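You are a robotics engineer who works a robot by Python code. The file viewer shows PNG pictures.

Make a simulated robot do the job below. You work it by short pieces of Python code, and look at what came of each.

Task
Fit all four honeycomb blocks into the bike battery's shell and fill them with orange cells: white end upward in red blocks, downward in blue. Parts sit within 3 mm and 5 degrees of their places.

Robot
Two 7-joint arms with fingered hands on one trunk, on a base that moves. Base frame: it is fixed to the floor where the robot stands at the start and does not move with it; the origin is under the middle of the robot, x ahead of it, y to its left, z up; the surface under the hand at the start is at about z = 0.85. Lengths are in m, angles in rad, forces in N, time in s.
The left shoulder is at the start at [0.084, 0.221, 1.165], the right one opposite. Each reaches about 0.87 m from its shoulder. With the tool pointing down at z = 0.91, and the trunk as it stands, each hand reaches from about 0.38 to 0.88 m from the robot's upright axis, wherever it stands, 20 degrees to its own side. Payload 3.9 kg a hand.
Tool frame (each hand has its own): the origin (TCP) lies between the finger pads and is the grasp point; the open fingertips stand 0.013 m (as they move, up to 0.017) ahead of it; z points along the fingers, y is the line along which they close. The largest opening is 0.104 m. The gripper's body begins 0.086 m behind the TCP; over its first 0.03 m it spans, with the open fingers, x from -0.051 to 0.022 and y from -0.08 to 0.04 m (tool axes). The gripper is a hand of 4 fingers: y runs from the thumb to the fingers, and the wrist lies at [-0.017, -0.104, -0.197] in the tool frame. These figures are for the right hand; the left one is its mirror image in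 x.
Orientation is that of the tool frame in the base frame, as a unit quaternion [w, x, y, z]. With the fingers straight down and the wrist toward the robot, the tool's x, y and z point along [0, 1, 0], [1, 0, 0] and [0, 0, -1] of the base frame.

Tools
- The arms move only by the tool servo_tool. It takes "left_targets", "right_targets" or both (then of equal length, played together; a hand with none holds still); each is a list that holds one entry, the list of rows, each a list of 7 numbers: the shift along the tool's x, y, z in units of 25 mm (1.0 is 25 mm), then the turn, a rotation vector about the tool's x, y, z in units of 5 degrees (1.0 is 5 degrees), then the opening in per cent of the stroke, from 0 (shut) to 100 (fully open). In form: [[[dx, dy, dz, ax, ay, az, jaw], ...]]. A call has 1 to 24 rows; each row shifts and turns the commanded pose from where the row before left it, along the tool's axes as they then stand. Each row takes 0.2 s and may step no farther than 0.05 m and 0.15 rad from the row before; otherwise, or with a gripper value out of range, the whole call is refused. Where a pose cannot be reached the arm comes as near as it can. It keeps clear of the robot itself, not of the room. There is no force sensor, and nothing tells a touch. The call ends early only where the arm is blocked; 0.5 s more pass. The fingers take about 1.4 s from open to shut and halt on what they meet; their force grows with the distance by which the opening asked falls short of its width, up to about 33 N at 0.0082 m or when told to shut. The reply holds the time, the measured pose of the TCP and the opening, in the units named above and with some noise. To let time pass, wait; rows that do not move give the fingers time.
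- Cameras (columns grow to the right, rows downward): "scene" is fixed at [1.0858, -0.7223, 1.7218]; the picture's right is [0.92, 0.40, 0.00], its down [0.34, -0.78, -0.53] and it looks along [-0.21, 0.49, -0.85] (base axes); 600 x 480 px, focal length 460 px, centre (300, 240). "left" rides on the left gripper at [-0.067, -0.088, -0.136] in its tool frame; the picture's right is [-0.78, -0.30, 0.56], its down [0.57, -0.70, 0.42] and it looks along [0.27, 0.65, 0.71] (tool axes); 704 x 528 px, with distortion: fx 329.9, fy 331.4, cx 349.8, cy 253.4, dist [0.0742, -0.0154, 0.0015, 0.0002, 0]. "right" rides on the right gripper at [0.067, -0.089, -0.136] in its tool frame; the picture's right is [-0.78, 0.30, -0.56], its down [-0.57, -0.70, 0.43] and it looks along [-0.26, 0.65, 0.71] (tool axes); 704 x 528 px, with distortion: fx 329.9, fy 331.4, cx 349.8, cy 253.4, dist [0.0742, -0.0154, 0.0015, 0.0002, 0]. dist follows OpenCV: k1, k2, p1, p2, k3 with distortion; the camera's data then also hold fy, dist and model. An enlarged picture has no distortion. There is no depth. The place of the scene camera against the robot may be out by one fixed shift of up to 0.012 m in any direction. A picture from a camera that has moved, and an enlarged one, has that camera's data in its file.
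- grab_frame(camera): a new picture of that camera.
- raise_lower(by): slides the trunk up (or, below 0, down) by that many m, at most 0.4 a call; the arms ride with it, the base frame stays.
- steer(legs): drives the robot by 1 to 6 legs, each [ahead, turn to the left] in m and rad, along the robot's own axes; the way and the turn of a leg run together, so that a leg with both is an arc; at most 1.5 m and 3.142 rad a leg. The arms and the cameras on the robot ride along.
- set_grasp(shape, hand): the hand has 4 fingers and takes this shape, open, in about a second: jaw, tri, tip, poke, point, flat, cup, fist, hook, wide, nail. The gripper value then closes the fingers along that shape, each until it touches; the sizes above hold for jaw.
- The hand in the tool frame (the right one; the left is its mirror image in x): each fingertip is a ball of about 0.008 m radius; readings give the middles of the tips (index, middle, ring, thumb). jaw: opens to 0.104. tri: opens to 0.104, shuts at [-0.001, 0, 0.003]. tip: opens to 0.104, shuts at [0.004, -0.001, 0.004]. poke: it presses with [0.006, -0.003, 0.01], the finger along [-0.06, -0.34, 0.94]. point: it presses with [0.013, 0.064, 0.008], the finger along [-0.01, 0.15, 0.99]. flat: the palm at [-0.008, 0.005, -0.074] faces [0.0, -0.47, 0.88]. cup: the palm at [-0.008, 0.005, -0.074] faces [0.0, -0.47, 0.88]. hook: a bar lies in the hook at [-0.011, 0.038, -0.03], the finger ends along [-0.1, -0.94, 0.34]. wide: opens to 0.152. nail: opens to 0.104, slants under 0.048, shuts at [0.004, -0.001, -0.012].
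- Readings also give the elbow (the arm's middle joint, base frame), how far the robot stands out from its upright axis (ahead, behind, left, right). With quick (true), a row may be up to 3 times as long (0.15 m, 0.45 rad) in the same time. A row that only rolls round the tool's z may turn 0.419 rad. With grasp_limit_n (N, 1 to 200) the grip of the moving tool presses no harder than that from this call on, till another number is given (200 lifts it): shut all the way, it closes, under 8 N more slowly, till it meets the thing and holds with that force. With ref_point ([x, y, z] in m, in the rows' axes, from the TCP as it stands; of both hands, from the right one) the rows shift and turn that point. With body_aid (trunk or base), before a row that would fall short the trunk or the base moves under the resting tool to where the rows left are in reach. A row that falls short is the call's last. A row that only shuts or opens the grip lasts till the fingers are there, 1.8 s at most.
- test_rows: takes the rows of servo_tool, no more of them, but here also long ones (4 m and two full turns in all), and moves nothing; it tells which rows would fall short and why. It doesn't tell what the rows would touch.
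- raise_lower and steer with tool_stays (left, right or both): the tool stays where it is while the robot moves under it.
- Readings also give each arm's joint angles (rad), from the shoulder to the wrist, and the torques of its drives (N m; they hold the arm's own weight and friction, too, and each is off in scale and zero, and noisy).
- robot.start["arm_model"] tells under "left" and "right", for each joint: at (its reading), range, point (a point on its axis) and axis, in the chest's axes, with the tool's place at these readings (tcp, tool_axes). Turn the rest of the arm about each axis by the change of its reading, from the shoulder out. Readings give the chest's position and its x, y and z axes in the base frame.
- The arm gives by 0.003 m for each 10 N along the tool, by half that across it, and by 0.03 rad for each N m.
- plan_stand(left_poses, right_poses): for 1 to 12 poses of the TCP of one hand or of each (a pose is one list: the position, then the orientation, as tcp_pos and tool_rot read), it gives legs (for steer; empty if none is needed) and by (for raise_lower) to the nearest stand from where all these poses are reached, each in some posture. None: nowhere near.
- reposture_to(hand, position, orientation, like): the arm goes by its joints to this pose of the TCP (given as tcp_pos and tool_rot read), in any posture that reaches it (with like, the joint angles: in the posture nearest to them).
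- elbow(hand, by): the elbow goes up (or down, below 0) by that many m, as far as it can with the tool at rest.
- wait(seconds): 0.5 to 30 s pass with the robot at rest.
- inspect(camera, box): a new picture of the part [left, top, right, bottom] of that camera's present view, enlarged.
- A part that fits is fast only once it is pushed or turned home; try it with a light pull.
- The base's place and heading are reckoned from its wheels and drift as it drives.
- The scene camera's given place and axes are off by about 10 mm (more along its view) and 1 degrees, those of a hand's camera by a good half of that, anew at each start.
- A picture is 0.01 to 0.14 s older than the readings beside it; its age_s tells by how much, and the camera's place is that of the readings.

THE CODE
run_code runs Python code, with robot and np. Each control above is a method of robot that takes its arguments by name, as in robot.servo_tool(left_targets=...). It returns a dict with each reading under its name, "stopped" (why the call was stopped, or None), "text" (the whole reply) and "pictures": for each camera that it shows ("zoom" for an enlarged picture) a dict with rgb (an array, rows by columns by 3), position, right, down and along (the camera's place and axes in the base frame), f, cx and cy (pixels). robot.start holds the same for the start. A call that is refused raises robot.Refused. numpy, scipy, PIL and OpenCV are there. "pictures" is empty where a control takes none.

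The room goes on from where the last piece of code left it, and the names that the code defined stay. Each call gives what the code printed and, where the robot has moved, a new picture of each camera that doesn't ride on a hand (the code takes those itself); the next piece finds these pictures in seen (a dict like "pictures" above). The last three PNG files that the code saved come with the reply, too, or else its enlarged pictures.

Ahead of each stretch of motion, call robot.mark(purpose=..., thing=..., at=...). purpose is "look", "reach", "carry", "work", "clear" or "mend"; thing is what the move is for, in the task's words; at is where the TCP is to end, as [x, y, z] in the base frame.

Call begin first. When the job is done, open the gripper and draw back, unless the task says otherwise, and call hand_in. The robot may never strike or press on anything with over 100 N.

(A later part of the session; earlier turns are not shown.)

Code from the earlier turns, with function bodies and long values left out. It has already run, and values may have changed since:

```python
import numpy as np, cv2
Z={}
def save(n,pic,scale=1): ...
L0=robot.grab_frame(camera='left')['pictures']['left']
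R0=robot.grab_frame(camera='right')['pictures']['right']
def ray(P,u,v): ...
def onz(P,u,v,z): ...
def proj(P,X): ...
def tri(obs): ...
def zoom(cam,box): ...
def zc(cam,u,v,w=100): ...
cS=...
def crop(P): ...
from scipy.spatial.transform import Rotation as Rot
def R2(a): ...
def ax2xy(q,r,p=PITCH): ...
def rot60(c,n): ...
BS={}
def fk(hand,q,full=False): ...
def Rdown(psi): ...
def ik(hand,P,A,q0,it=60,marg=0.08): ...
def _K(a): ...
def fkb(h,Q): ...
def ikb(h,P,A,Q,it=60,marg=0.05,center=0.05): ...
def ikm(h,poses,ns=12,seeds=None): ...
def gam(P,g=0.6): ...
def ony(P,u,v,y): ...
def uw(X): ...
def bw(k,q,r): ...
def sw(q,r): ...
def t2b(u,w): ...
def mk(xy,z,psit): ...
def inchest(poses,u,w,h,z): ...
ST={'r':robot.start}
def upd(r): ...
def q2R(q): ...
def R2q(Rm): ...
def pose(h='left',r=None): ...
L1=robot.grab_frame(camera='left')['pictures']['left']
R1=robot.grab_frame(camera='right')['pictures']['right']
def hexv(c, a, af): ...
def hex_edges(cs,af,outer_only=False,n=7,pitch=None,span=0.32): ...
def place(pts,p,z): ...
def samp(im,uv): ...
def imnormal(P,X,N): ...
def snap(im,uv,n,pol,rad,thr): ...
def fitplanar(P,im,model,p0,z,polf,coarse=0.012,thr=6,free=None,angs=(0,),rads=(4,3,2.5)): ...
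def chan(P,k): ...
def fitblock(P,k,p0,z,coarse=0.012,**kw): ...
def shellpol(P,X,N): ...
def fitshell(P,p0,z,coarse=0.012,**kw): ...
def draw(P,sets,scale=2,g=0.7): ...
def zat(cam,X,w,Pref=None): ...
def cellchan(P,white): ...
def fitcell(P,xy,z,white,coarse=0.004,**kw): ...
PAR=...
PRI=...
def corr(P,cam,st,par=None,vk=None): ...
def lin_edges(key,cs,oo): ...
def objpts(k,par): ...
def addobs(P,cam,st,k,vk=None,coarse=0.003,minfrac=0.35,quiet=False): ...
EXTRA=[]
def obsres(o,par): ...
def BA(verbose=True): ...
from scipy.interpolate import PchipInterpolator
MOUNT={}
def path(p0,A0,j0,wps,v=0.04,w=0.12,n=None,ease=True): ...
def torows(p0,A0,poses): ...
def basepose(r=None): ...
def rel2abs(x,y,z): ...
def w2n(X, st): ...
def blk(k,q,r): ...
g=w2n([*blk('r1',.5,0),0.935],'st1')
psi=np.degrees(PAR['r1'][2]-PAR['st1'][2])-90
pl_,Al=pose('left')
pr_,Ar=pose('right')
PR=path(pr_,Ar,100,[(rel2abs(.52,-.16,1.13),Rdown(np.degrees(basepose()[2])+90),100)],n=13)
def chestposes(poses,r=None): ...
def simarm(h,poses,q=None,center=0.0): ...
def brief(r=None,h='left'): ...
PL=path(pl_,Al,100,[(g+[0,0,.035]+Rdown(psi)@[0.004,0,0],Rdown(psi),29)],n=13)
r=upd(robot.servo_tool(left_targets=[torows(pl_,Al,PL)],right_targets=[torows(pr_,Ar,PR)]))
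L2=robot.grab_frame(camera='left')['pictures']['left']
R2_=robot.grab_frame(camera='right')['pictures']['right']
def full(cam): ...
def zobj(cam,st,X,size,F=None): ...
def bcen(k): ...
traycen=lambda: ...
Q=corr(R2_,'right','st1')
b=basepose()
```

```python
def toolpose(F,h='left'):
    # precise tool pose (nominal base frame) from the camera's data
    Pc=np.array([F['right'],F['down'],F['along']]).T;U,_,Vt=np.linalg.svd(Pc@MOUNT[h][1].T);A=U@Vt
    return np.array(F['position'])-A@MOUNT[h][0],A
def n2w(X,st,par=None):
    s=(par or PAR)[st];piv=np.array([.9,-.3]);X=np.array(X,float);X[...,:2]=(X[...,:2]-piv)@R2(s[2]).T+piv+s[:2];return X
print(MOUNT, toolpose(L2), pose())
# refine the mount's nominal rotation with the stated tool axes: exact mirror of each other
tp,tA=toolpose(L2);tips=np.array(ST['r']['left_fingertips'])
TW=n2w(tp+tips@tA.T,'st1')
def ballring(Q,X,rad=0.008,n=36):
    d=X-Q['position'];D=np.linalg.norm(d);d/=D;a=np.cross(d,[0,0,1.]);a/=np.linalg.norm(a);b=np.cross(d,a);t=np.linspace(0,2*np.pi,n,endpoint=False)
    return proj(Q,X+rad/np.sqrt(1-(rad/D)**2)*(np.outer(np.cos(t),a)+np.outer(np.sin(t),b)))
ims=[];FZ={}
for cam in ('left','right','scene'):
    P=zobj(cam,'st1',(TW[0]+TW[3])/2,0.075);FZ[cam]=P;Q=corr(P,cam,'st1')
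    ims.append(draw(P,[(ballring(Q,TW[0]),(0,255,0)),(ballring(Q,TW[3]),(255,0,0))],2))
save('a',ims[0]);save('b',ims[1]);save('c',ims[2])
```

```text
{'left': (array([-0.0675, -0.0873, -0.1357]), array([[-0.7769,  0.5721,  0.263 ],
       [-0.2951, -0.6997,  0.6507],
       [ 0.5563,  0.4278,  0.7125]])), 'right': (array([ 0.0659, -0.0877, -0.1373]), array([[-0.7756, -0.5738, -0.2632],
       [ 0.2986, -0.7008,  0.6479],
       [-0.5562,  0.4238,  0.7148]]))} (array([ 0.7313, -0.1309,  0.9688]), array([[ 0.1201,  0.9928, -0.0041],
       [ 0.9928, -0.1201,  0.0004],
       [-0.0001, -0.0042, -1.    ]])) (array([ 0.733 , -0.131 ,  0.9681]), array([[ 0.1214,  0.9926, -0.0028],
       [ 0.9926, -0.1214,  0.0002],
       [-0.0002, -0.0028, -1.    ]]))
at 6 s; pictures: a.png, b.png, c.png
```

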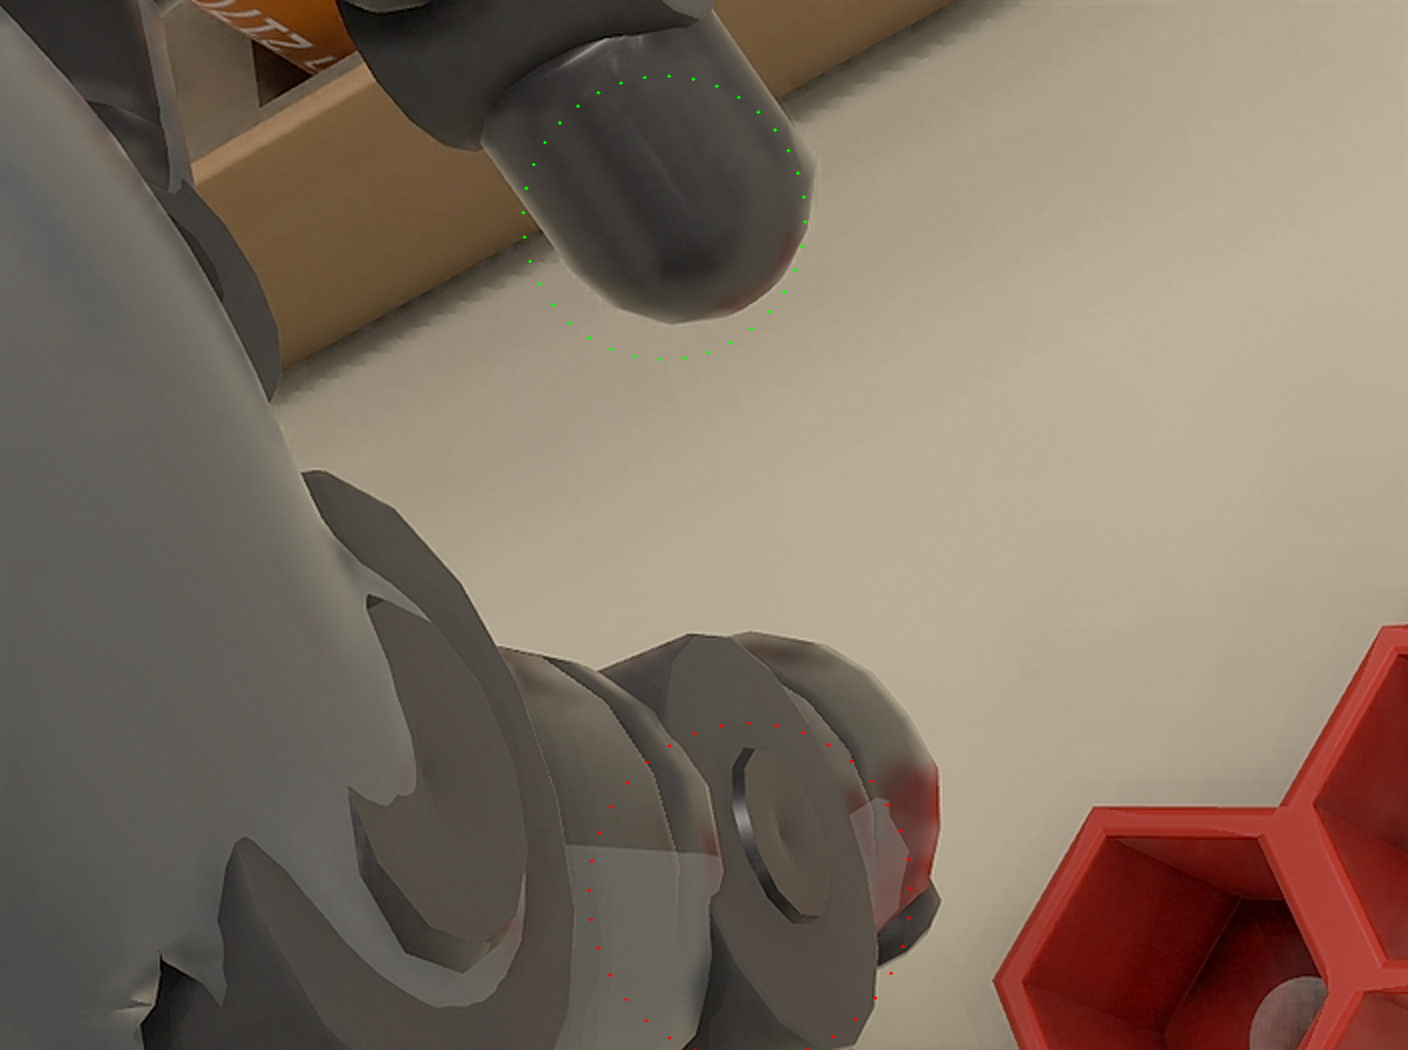

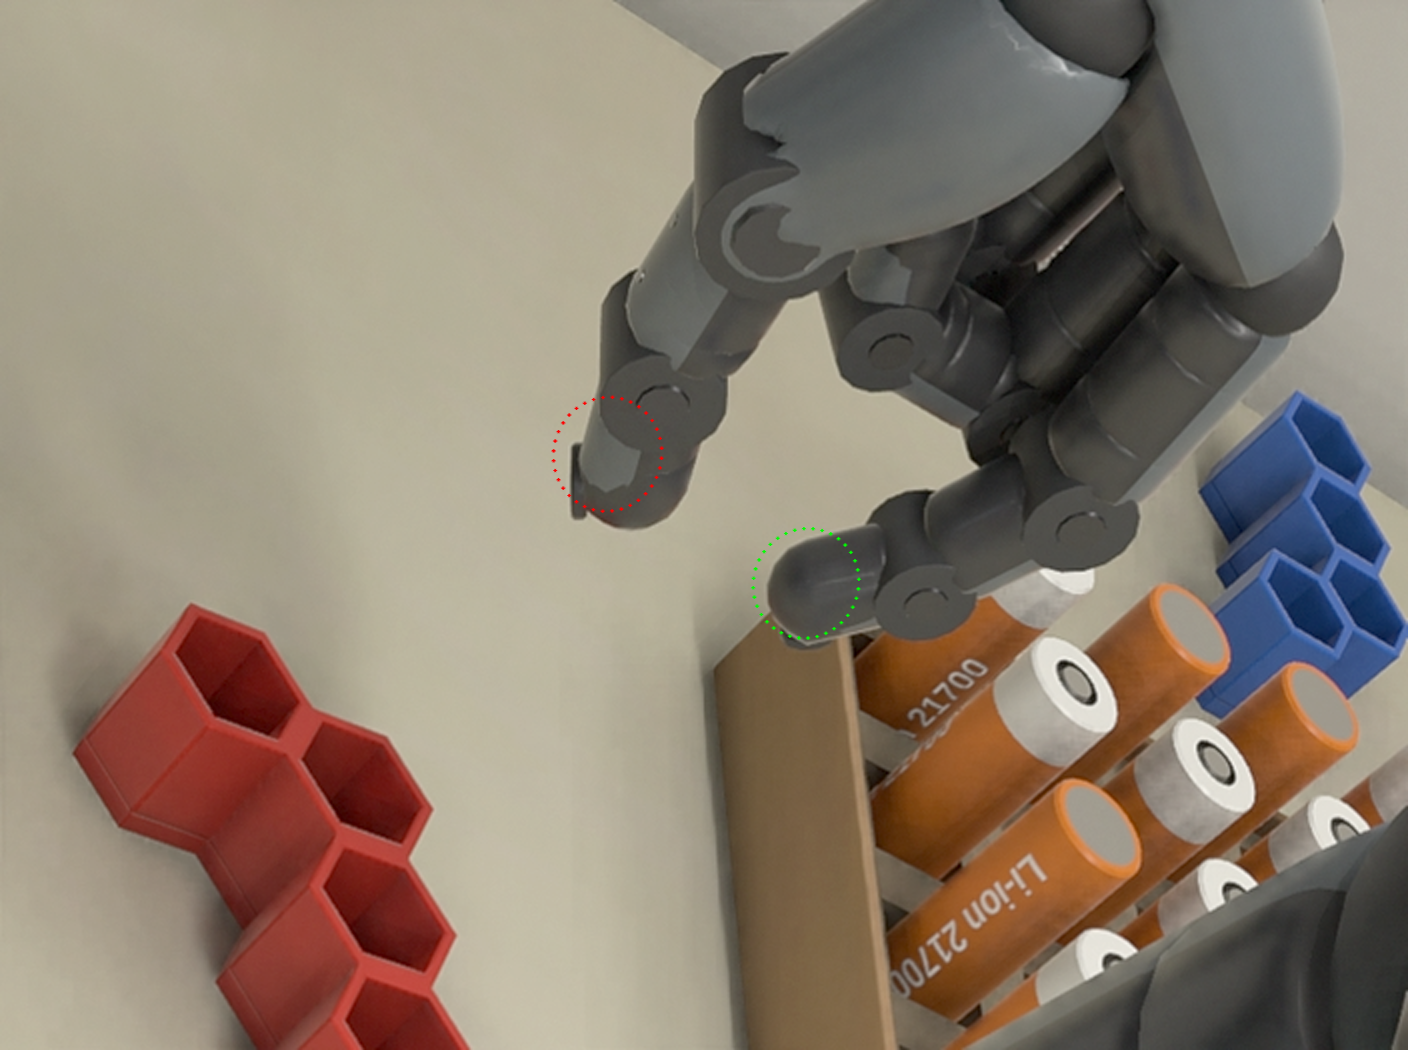

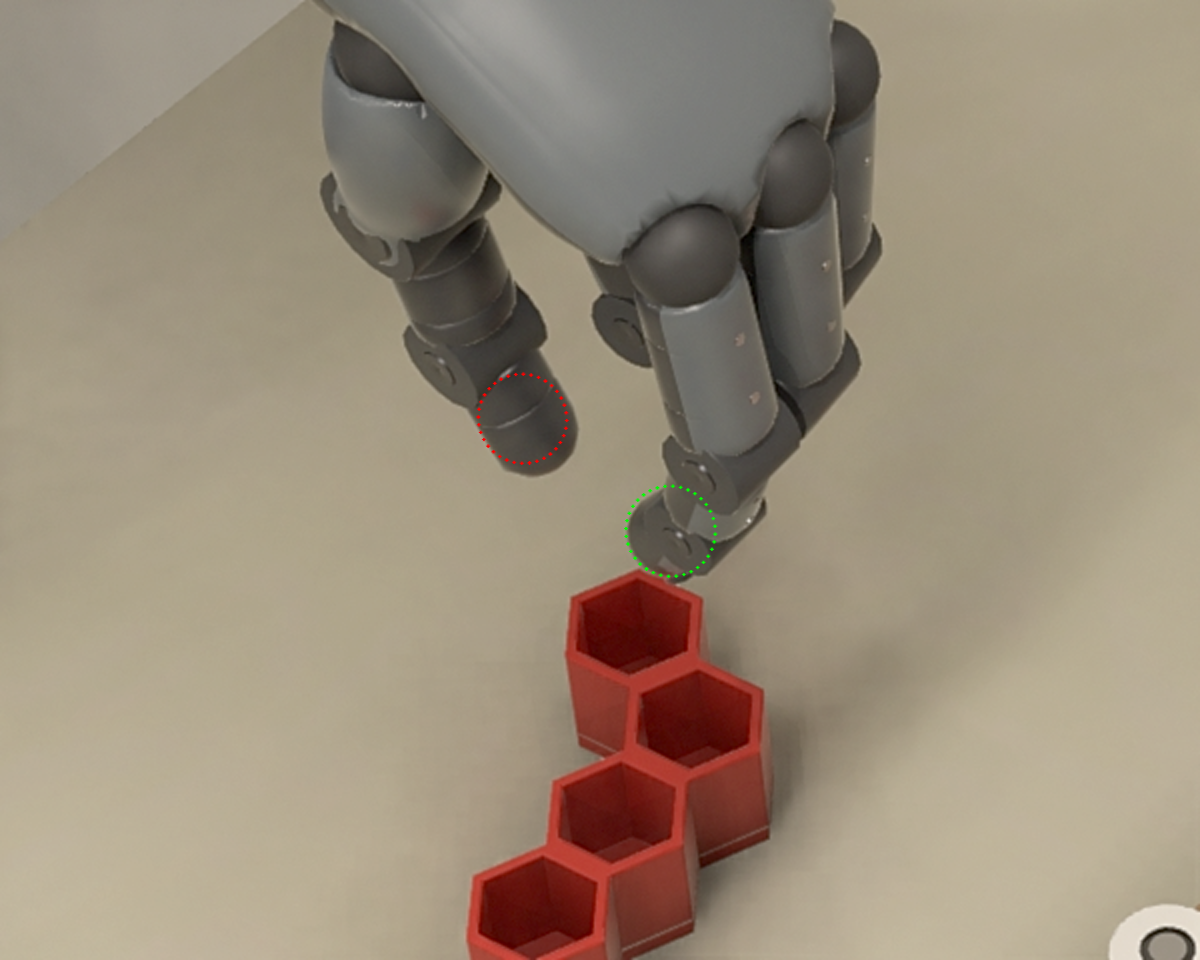

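```python
print(toolpose(L1)[0],toolpose(R1,'right')[0],toolpose(R2_,'right')[0])
for i in range(3):
    F=full('left');print(F['position'],F['along'],F['right'])
r=upd(robot.wait(seconds=0.5));brief();brief(h='right')
F=full('left');print(F['position'],F['along'],toolpose(F))
print(robot.test_rows(left_targets=[[[0,0,0,0,0,0,29]]]))
```

```text
[ 0.6257 -0.3176  1.0527] [ 0.2892 -0.6272  1.1806] [ 0.4375 -0.4767  1.1297]
[ 0.6371 -0.1875  1.1048] [ 0.6745  0.1832 -0.7151] [-0.3885 -0.7355 -0.5549]
[ 0.6371 -0.1875  1.1048] [ 0.6745  0.1832 -0.7151] [-0.3885 -0.7355 -0.5549]
[ 0.6371 -0.1875  1.1048] [ 0.6745  0.1832 -0.7151] [-0.3885 -0.7355 -0.5549]
t 7.0 left [ 0.7324 -0.1318  0.9695] psi -7.06 zaxis [-0.0028  0.0002 -1.    ] w 0.0293 tips [-0.0096, 0.022, 0.004] [-0.0005, -0.0226, 0.0027] 
  q [0.379, 0.426, -0.138, 2.098, 0.056, -1.916, 0.764] elbow uw [0.4387 0.2222 0.9276] tau [16.34, 2.56, 3.68, 4.32, -1.5, 0.42, 0.03] chest [0.1147, -0.0369, 1.1609]
t 7.0 right [ 0.4395 -0.4773  1.1286] psi 53.64 zaxis [ 0.0013 -0.0025 -1.    ] w 0.1036 tips [0.0118, 0.0585, 0.003] [-0.0004, -0.0602, 0.0011] 
  q [-0.916, 2.51, 1.203, 1.548, 2.747, -1.234, -1.066] elbow uw [ 0.1788 -0.4521  1.3353] tau [13.93, -0.29, 6.71, -5.49, -0.19, 0.45, 0.0] chest [0.1147, -0.0369, 1.1609]
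[ 0.6369 -0.1877  1.1069] [ 0.6747  0.1854 -0.7144] (array([ 0.7311, -0.1307,  0.9711]), array([[ 0.1204,  0.9927, -0.0039],
       [ 0.9927, -0.1204,  0.0037],
       [ 0.0032, -0.0044, -1.    ]]))
{'stopped': None, 'text': 'every row is in reach\nleft fingertips at the last pose, as now bent (base frame): [[0.753, -0.143, 0.966], [0.73, -0.12, 1.016], [0.729, -0.101, 1.024], [0.709, -0.13, 0.967]]', 'every row is in reach': '', 'left fingertips at the last pose, as now bent (base frame)': [[0.753, -0.143, 0.966], [0.73, -0.12, 1.016], [0.729, -0.101, 1.024], [0.709, -0.13, 0.967]], 'pictures': {}}
at 7 s; pictures: scene
```

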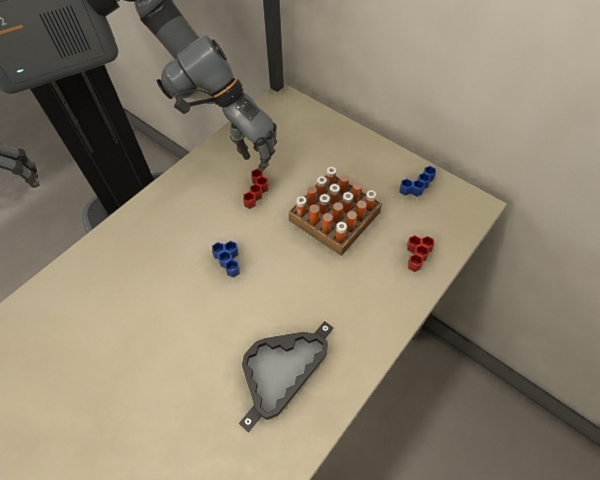

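```python
L3=full('left')
for k in ['r1','b1','r2']:
    Z['L3_'+k]=zobj('left','st1',bcen(k),0.15,L3);addobs(Z['L3_'+k],'left','st1',k,'vL3',.004)
Z['L3_tray']=zobj('left','st1',[*PAR[(1,3)],.92],0.17,L3)
for k in [(0,3),(1,3),(2,3),(3,3),(1,2),(2,2),(3,2)]: addobs(Z['L3_tray'],'left','st1',k,'vL3',.004)
PRI['vL3']=[.003]*3+[.01]*3
sd,idx=BA(False)
for k in PAR:
    if isinstance(k,str) and k[0]=='v': print(k,np.round(PAR[k]*1e3,2),np.round(sd[idx[k]]*1e3,2))
tp,tA=toolpose(L3);tips=np.array(ST['r']['left_fingertips'])
TW=n2w(tp+tips@tA.T,'st1')
ims=[];FZ={}
for cam in ('left','right','scene'):
    P=zobj(cam,'st1',(TW[0]+TW[3])/2,0.075);FZ[cam]=P;Q=corr(P,cam,'st1')
    ims.append(draw(P,[(ballring(Q,TW[0]),(0,255,0)),(ballring(Q,TW[3]),(255,0,0))],2))
save('a',ims[0]);save('b',ims[1]);save('c',ims[2])
```

```text
left r1 d mm [0.45 0.9 ] [1.44   0.0221 0.0271] frac 0.9 rms 0.23 
left b1 d mm [0.45 0.6 ] [2.6344 0.022  0.0271] frac 0.99 rms 0.15 
left r2 d mm [0.74 1.08] [1.38   0.0219 0.0271] frac 1.0 rms 0.32 
left (0, 3) d mm [0.93 0.83] [0.     0.0052] frac 1.0 rms 0.07 
left (1, 3) d mm [1.01 0.82] [0.     0.0086] frac 1.0 rms 0.06 
left (2, 3) d mm [1.03 0.8 ] [0.     0.0085] frac 1.0 rms 0.1 
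left (3, 3) d mm [0.98 0.79] [0.     0.0051] frac 1.0 rms 0.07 
left (1, 2) d mm [1.05 0.9 ] [0.     0.0051] frac 1.0 rms 0.1 
left (2, 2) d mm [1.11 0.9 ] [0.     0.0085] frac 1.0 rms 0.11 
left (3, 2) d mm [1.13 0.88] [0.     0.0085] frac 1.0 rms 0.11 
vL0 [-0.08  0.02 -0.07  0.1   0.52  0.25] [0.15 0.15 0.13 0.32 0.29 0.35]
vR0 [ 0.08 -0.01  0.01  0.07  0.32 -0.39] [0.15 0.15 0.15 0.38 0.33 0.35]
vL1 [-0.16  0.02 -0.61 -0.37  0.07 -0.05] [0.15 0.15 0.12 0.32 0.28 0.29]
vL2 [ 0.22  0.04  0.69  0.19 -0.37 -0.21] [0.15 0.15 0.11 0.31 0.27 0.29]
vR2 [-0.06 -0.07 -0.01  0.22 -0.26  0.38] [0.15 0.15 0.15 0.37 0.34 0.35]
vL3 [-0.47 -0.19 -0.77 -2.16 -1.19 -0.63] [0.15 0.19 0.12 0.43 0.3  0.31]
at 7 s; pictures: a.png, b.png, c.png
```

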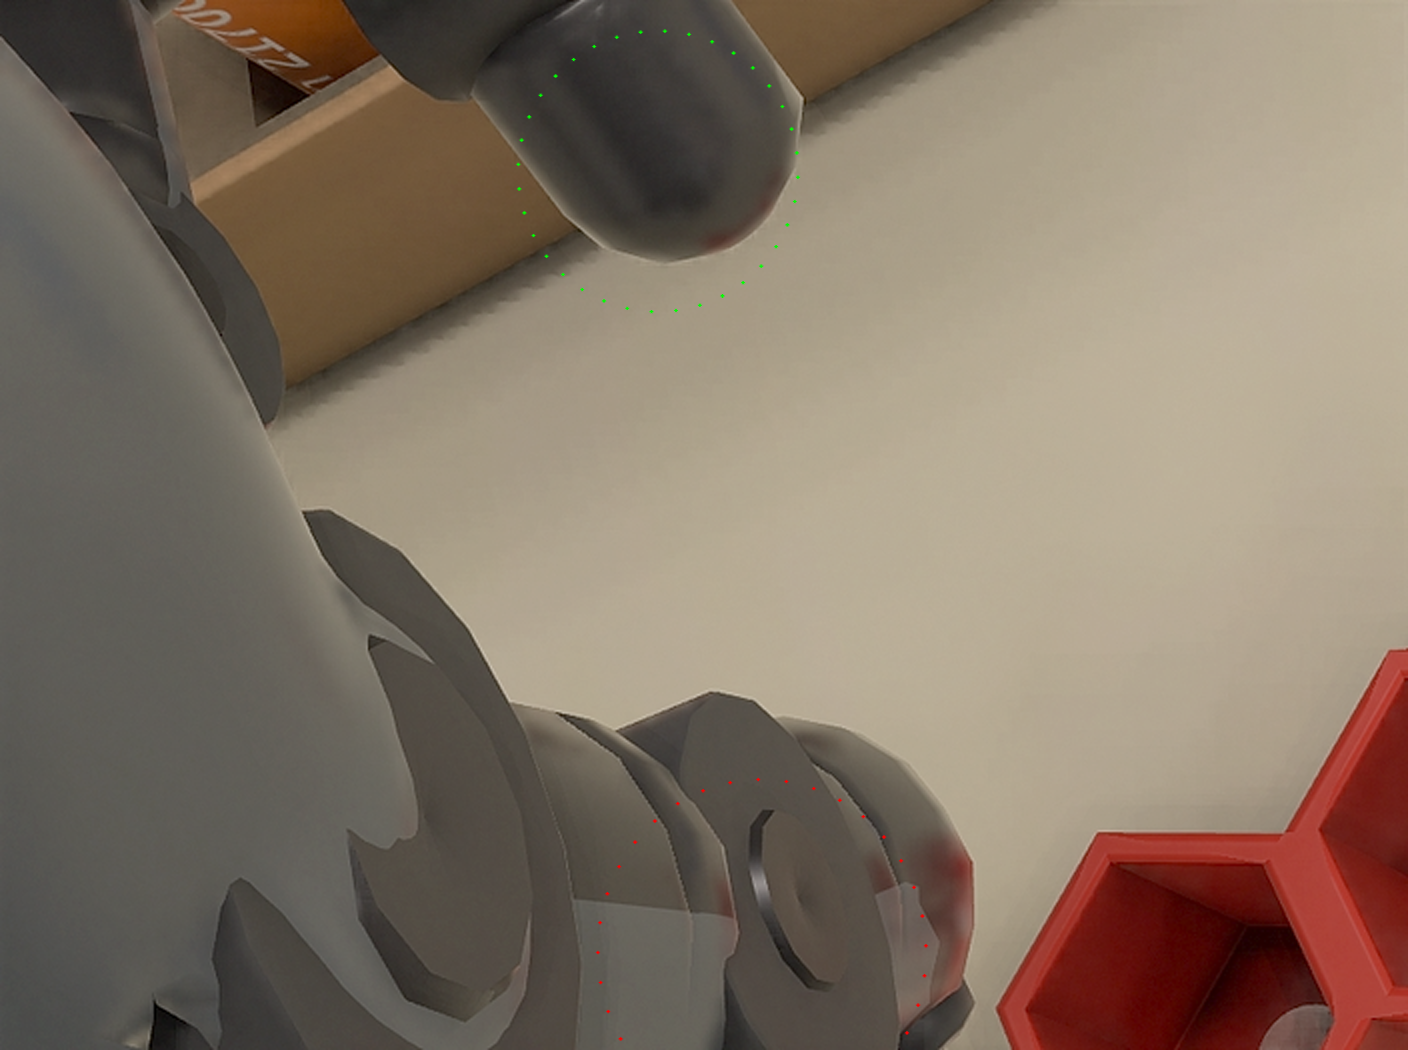

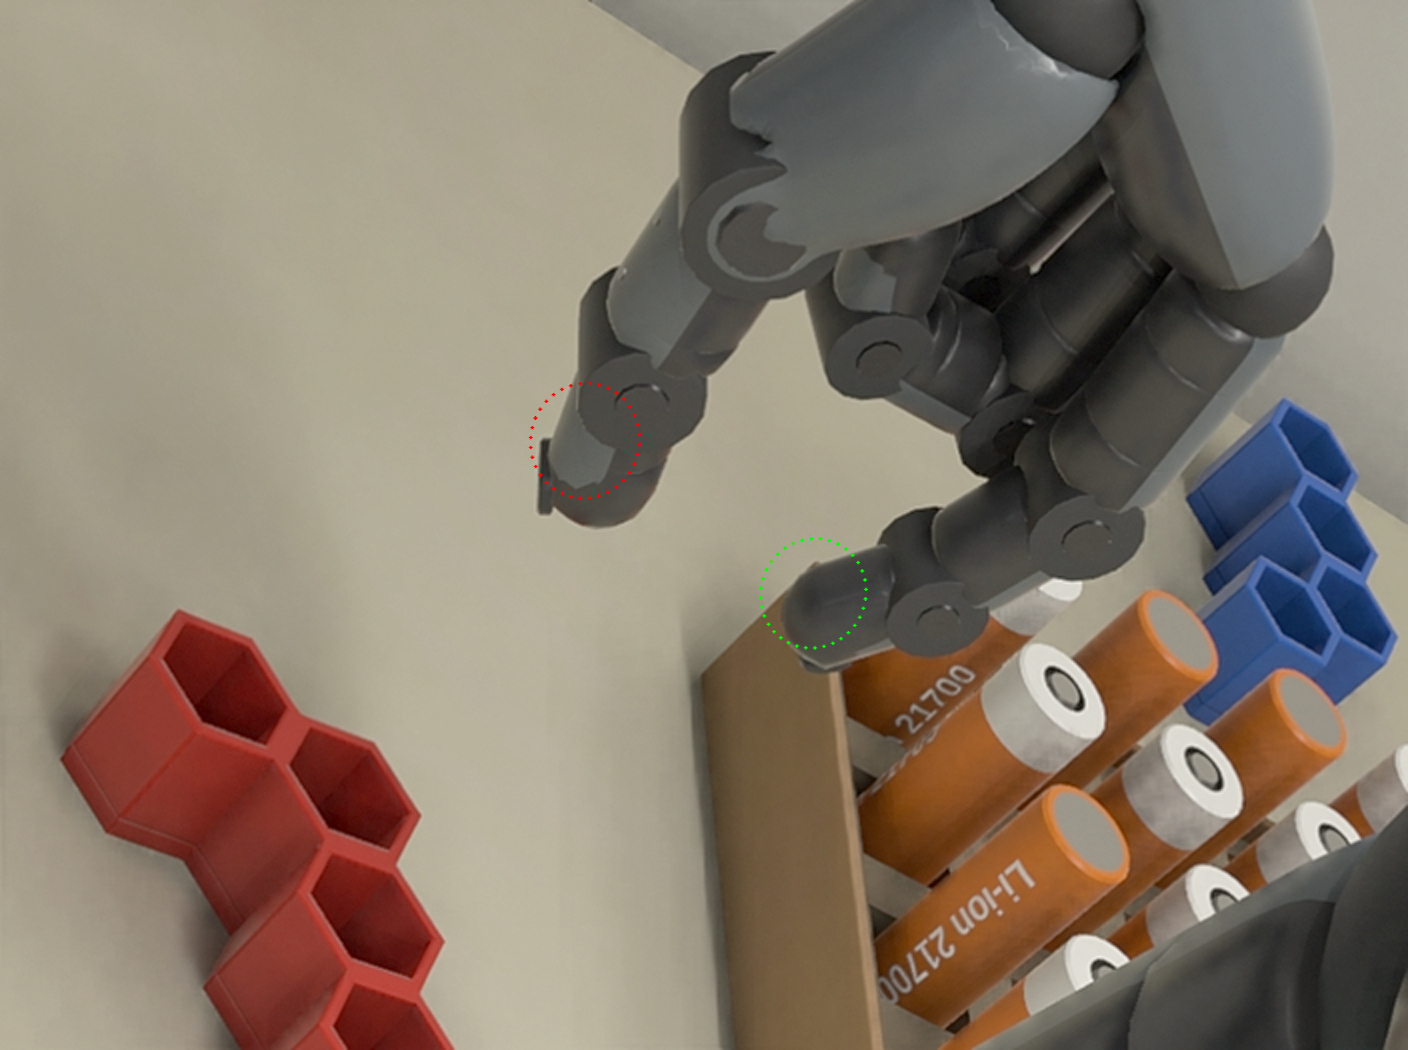

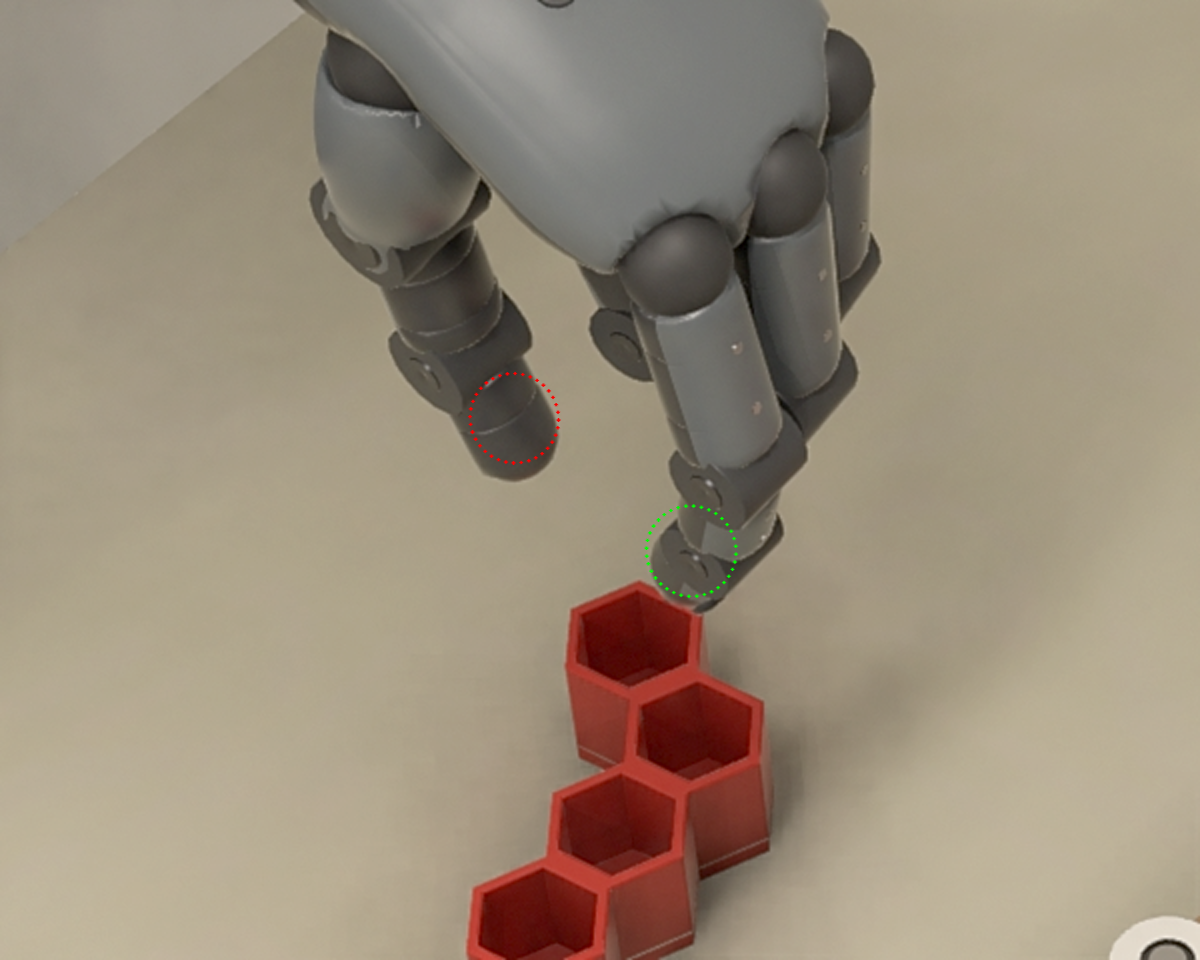

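```python
VPRI=[.0008]*3+[.0015]*3
for k in PAR:
    if isinstance(k,str) and k[0]=='v': PRI[k]=VPRI
import inspect as _i
_addobs=addobs
def addobs(P,cam,st,k,vk=None,*a,**kw):
    if vk and vk not in PAR: PAR[vk]=np.zeros(6);PRI[vk]=VPRI
    return _addobs(P,cam,st,k,vk,*a,**kw)
PAR['mnt']=np.zeros(3);PRI['mnt']=[.0007]*3
MT=np.array([-0.0672,-0.0882,-0.1358]);MOUNT['left']=(MT,MOUNT['left'][1])
def lite(P): return {a:b for a,b in P.items() if a!='rgb'}
def tooltrue(F,st,vk,par=None):
    par=par or PAR;tp,tA=toolpose(F);o=np.array(F['position'])
    Rz=Rot.from_rotvec([0,0,par[st][2]]).as_matrix();Rv=Rot.from_rotvec(par[vk][3:]).as_matrix() if vk in par else np.eye(3)
    oo=n2w(o,st,par)+(par[vk][:3] if vk in par else 0);A=Rv@Rz@tA
    return oo-A@(MT+par['mnt']),A
def addtip(P,cam,st,vkc,F,vk,tip,uv,sig=0.0004):
    P=lite(P);F=lite(F);tip=np.array(tip);uv=np.array(uv,float)
    def f(par):
        p,A=tooltrue(F,st,vk,par);Q=corr(P,cam,st,par,vkc);X=p+A@tip
        return (proj(Q,X)[0]-uv)*((X-Q['position'])@Q['along'])/Q['f']
    EXTRA.append((f,list(dict.fromkeys([cam,st,vk,vkc,'mnt'])),sig))
for k in ['r1','b2']: addobs(FZ['right'],'right','st1',k,'vR3',.004,minfrac=.3)
for cam,vkc,ui,ut in (('left','vL3',(660,130),(800,897)),('right','vR3',(836,614),(602,470)),('scene',None,(692,563),(515,435))):
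    addtip(FZ[cam],cam,'st1',vkc,L3,'vL3',tips[0],np.array(ui)/2);addtip(FZ[cam],cam,'st1',vkc,L3,'vL3',tips[3],np.array(ut)/2)
sd,idx=BA()
for k in PAR:
    if isinstance(k,str) and k[0]=='v': print(k,np.round(PAR[k]*1e3,2),np.round(sd[idx[k]]*1e3,2))
print([np.round(f(PAR)*1e3,2) for f,_,_ in EXTRA]);print(tooltrue(L3,'st1','vL3'), w2n(tooltrue(L3,'st1','vL3')[0],'st1'))
# block height from the vertical outer edges in the close view
Q=corr(Z['L_r1'],'left','st0',None,'vL0')
for top,bot in [((164,432),(179,512)),((249,421),(265,503)),((391,222),(402,318)),((545,139),(544,239))]:
    X=onz(Q,*top,PAR['zb'][0]);zs_=np.linspace(.84,.87,301);e=[np.linalg.norm(proj(Q,[X[0],X[1],z])[0]-bot) for z in zs_];print('bottom z',zs_[np.argmin(e)],min(e))
Q=corr(Z['S_shell6'],'scene',None)
for top,bot in [((604,159),(605,190)),((436,133),(437,165)),((877,57),(877,90)),((357,76),(361,107))]:
    X=onz(Q,top[0]/2,top[1]/2,PAR['zs'][0]);zs_=np.linspace(.84,.87,301);e=[np.linalg.norm(proj(Q,[X[0],X[1],z])[0]-np.array(bot)/2) for z in zs_];print('floor z',zs_[np.argmin(e)],min(e))
```

```text
right r1 d mm [ 1.87 -0.57] [1.4407 0.0218 0.027 ] frac 0.88 rms 0.29 
right b2 d mm [ 2.59 -0.6 ] [-1.815   0.0217  0.027 ] frac 1.0 rms 0.21 
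rms 0.167 worst [('right', 'vR3', 'r1', np.float64(0.33)), ('left', 'vL2', 'r2', np.float64(0.32)), ('left', 'vL3', 'r2', np.float64(0.32)), ('right', 'vR2', 'r1', np.float64(0.32))]
left [ 2.85  3.19 -1.97  2.81  7.2   1.94] +- [0.68 0.64 0.71 1.41 1.21 1.76]
right [-3.05  3.74 -6.83  7.07  7.01  2.01] +- [0.98 0.92 1.25 1.54 1.3  1.88]
scene [ 13.85   4.06   4.47   4.8  -12.31  -0.44] +- [2.09 1.23 2.38 0.41 1.36 2.02]
st1 [-3.19 -7.01 -8.8 ] +- [0.81 0.96 1.23]
st2 [0. 0. 0.] +- [4.   4.   9.95]
zb [879.1] +- [0.91]
zs [869.61] +- [1.25]
zc [925.08 924.91] +- [0.87 0.87]
pitch [27.] +- [0.06]
afi [21.95] +- [0.05]
afs [27.61] +- [0.11]
rc [8.48 5.07] +- [0.02 0.01]
shell [ 961.9  -567.37 1299.45] +- [1.57 1.64 2.46]
r1 [ 726.21 -148.45 1442.56] +- [0.89 0.93 2.42]
b2 [ 1076.36    39.22 -1813.01] +- [1.47 1.54 2.59]
b1 [ 748.53 -336.79 2635.82] +- [1.02 1.06 2.44]
r2 [1125.95 -157.63 1382.84] +- [1.49 1.61 2.65]
mnt [ 0.23 -0.11  0.02] +- [0.64 0.64 0.68]
vL0 [ 0.15 -0.07  0.3   0.19  1.04  0.98] [0.75 0.75 0.45 0.82 0.8  1.19]
vR0 [-0.08  0.33 -0.26 -0.94  0.58 -0.29] [0.75 0.75 0.6  1.04 0.95 1.19]
vL1 [-0.55  0.21 -0.88 -0.34 -0.71 -0.28] [0.56 0.56 0.43 0.82 0.78 0.83]
vL2 [ 0.53  0.03  1.03  0.84  0.16 -0.09] [0.5  0.5  0.42 0.8  0.76 0.82]
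vR2 [ 0.52 -0.4   0.24  0.47 -0.37 -0.07] [0.58 0.63 0.62 1.07 0.96 0.97]
vL3 [-0.17 -0.18 -0.48 -1.6  -0.77 -0.51] [0.5  0.5  0.42 0.8  0.76 0.82]
vR3 [-0.46  0.06  0.09  0.72  0.62  0.35] [0.58 0.64 0.63 1.08 0.97 0.97]
[array([ 0.57, -0.09]), array([-1.25,  0.01]), array([-0.76,  0.29]), array([ 0.17, -0.79]), array([0.04, 0.47]), array([ 0.03, -0.51])]
(array([ 0.7303, -0.1373,  0.9705]), array([[ 0.1296,  0.9916, -0.0031],
       [ 0.9916, -0.1296,  0.0021],
       [ 0.0017, -0.0034, -1.    ]])) [ 0.7321 -0.1318  0.9705]
bottom z 0.8518 5.944797994102862
bottom z 0.8514999999999999 0.6257646816375729
bottom z 0.8503999999999999 2.2636845407590727
bottom z 0.8516 0.6702662219304836
floor z 0.8549 1.1296835722496228
floor z 0.8548 2.3464891066855866
floor z 0.8543999999999999 0.306031667076675
floor z 0.8553999999999999 1.2371161725808806
at 7 s; pictures: none, as the robot has not moved
```

```python
CUR={'st':'st1','jaw':29.,'n':3}
CUR['p'],CUR['A']=tooltrue(L3,'st1','vL3')   # best estimate of the true tool pose (world)
def go(wps,v=0.04,w=0.12,n=None,ease=True,test=False,**kw):
    ps=path(CUR['p'],CUR['A'],CUR['jaw'],wps,v,w,n,ease);return run(ps,test,**kw)
def run(ps,test=False,**kw):
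    rows=torows(CUR['p'],CUR['A'],ps)
    if test: print(len(rows),robot.test_rows(left_targets=[rows[:24]])['text'].split('\nleft fingertips')[0]);return ps
    for i in range(0,len(rows),24):
        r=upd(robot.servo_tool(left_targets=[rows[i:i+24]],**kw))
        if r['stopped']: print(r['text']);break
    CUR['p'],CUR['A'],CUR['jaw']=ps[-1];return r
def mark(purpose,thing,X): robot.mark(purpose=purpose,thing=thing,at=[round(float(x),4) for x in w2n(X,CUR['st'])])
PINCH=np.array([-0.005,0,0.0033]);PANG=12.5
def pinchpose(xy,z,ang):
    A=Rdown(ang+PANG);return np.array([xy[0],xy[1],z])-A@PINCH,A
gp,gA=pinchpose(blk('r1',.5,0),PAR['zb'][0]-0.004,np.degrees(PAR['r1'][2])-90)
mark('reach','red honeycomb block',gp)
go([(gp+[0,0,.025],gA,29),(gp,gA,29)],v=0.025);brief()
def newview():
    CUR['n']+=1;vk='vL%d'%CUR['n'];PAR[vk]=np.zeros(6);PRI[vk]=VPRI;return full('left'),vk
F,vk=newview()
save('a',gam(F),1.5);save('b',gam(zobj('right','st1',gp,0.08)),1.5);save('c',gam(zobj('scene','st1',gp,0.08)),1.5)
```

```text
t 8.4 left [ 0.7279 -0.1242  0.8878] psi 5.52 zaxis [ 0.0086 -0.0024 -1.    ] w 0.032 tips [-0.0096, 0.022, 0.004] [-0.0004, -0.0218, 0.0016] 
  q [0.23, 0.38, -0.237, 2.011, -0.131, -1.789, 0.997] elbow uw [0.3936 0.2291 0.9052] tau [6.2, 0.18, 2.45, 0.74, 0.7, -0.32, -0.12] chest [0.1133, -0.0371, 1.1606]
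at 8 s; pictures: scene, a.png, b.png, c.png
```

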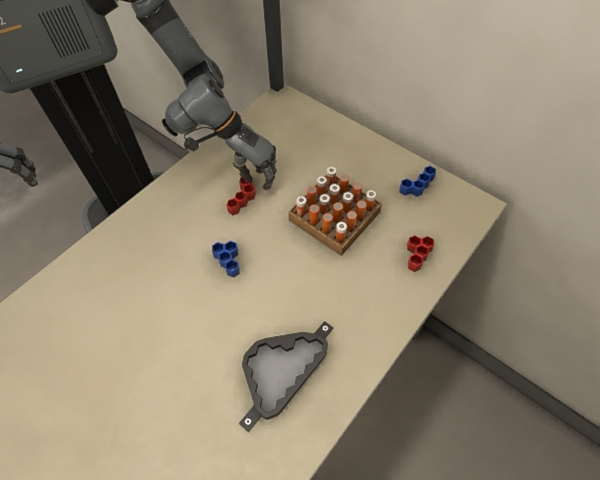

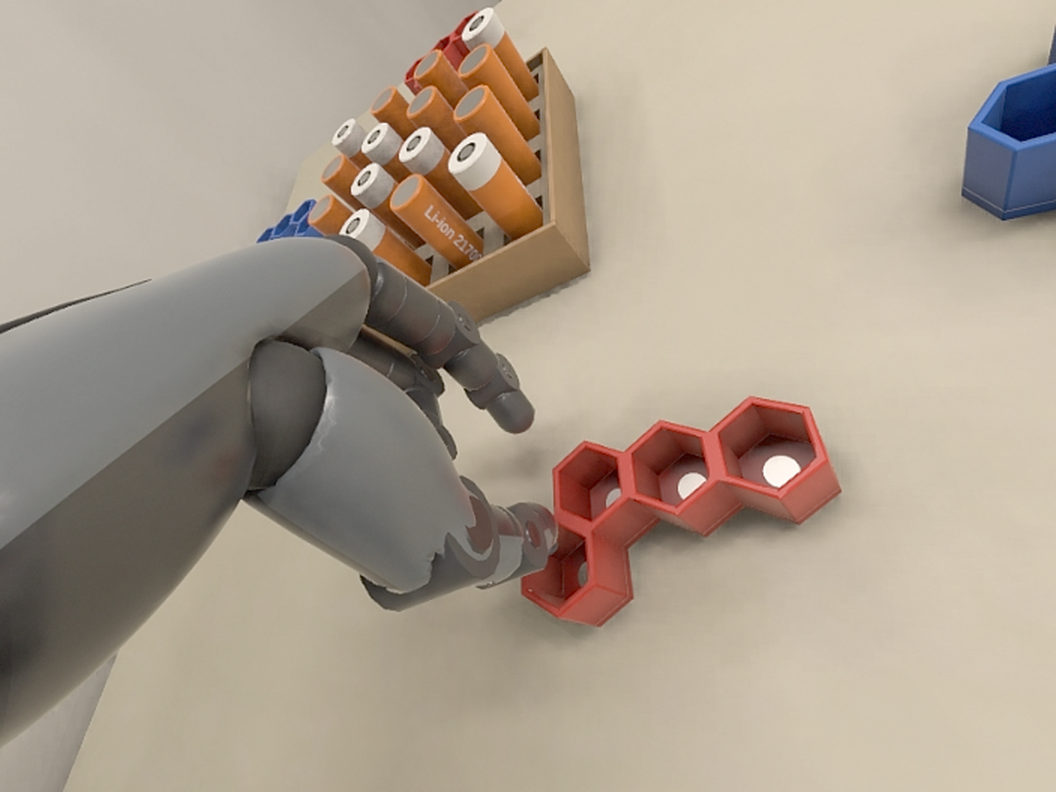

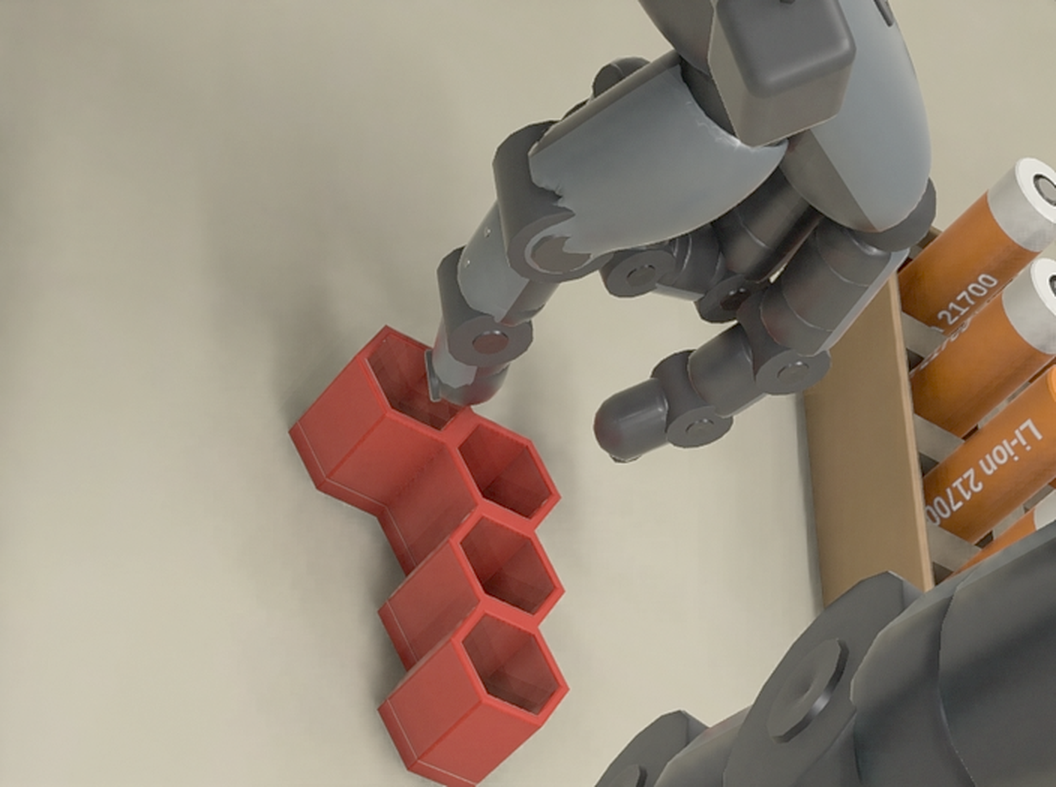

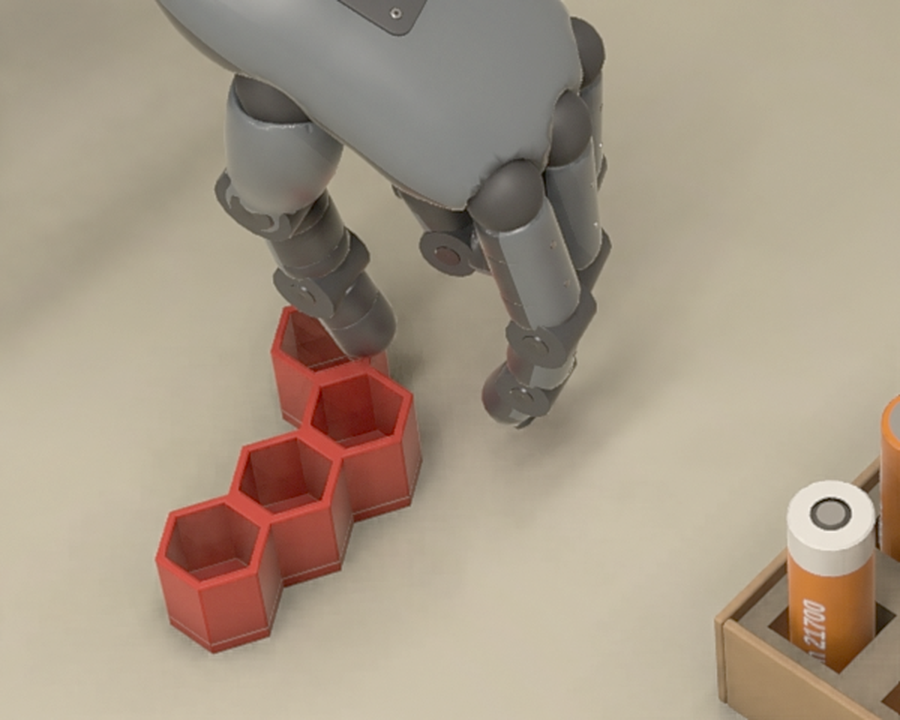

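```python
mark('mend','red honeycomb block',gp+[0,0,.025])
go([(gp+[0,0,.025],gA,29)],n=2);brief()
S=zc('scene',243,196);Q=corr(S,'scene',None)
p,inf=fitblock(Q,'r1',[*onz(Q,285,255,0.879)[:2],PAR['r1'][2]-.1],0.879,0.02,angs=np.arange(-.2,.21,.05));print(p,inf['frac'],inf['rms'],PAR['r1'])
save('a',draw(S,[(inf['uv'],(0,255,0))],2));F,vk=newview();save('b',gam(F),1.5)
```

```text
t 9.3 left [ 0.7278 -0.1261  0.9037] psi 5.51 zaxis [ 0.0043 -0.0012 -1.    ] w 0.0304 tips [-0.0096, 0.022, 0.004] [-0.0006, -0.0245, 0.0028] 
  q [0.267, 0.377, -0.225, 2.026, -0.124, -1.843, 0.977] elbow uw [0.4041 0.2244 0.9083] tau [15.69, 1.66, 4.19, 5.45, -1.73, 0.29, 0.07] chest [0.1147, -0.0382, 1.1605]
[ 0.6963 -0.1829  1.1755  0.0219  0.027 ] 0.9464285714285714 0.13177308111926608 [ 0.7262 -0.1484  1.4426]
at 9 s; pictures: scene, a.png, b.png
```

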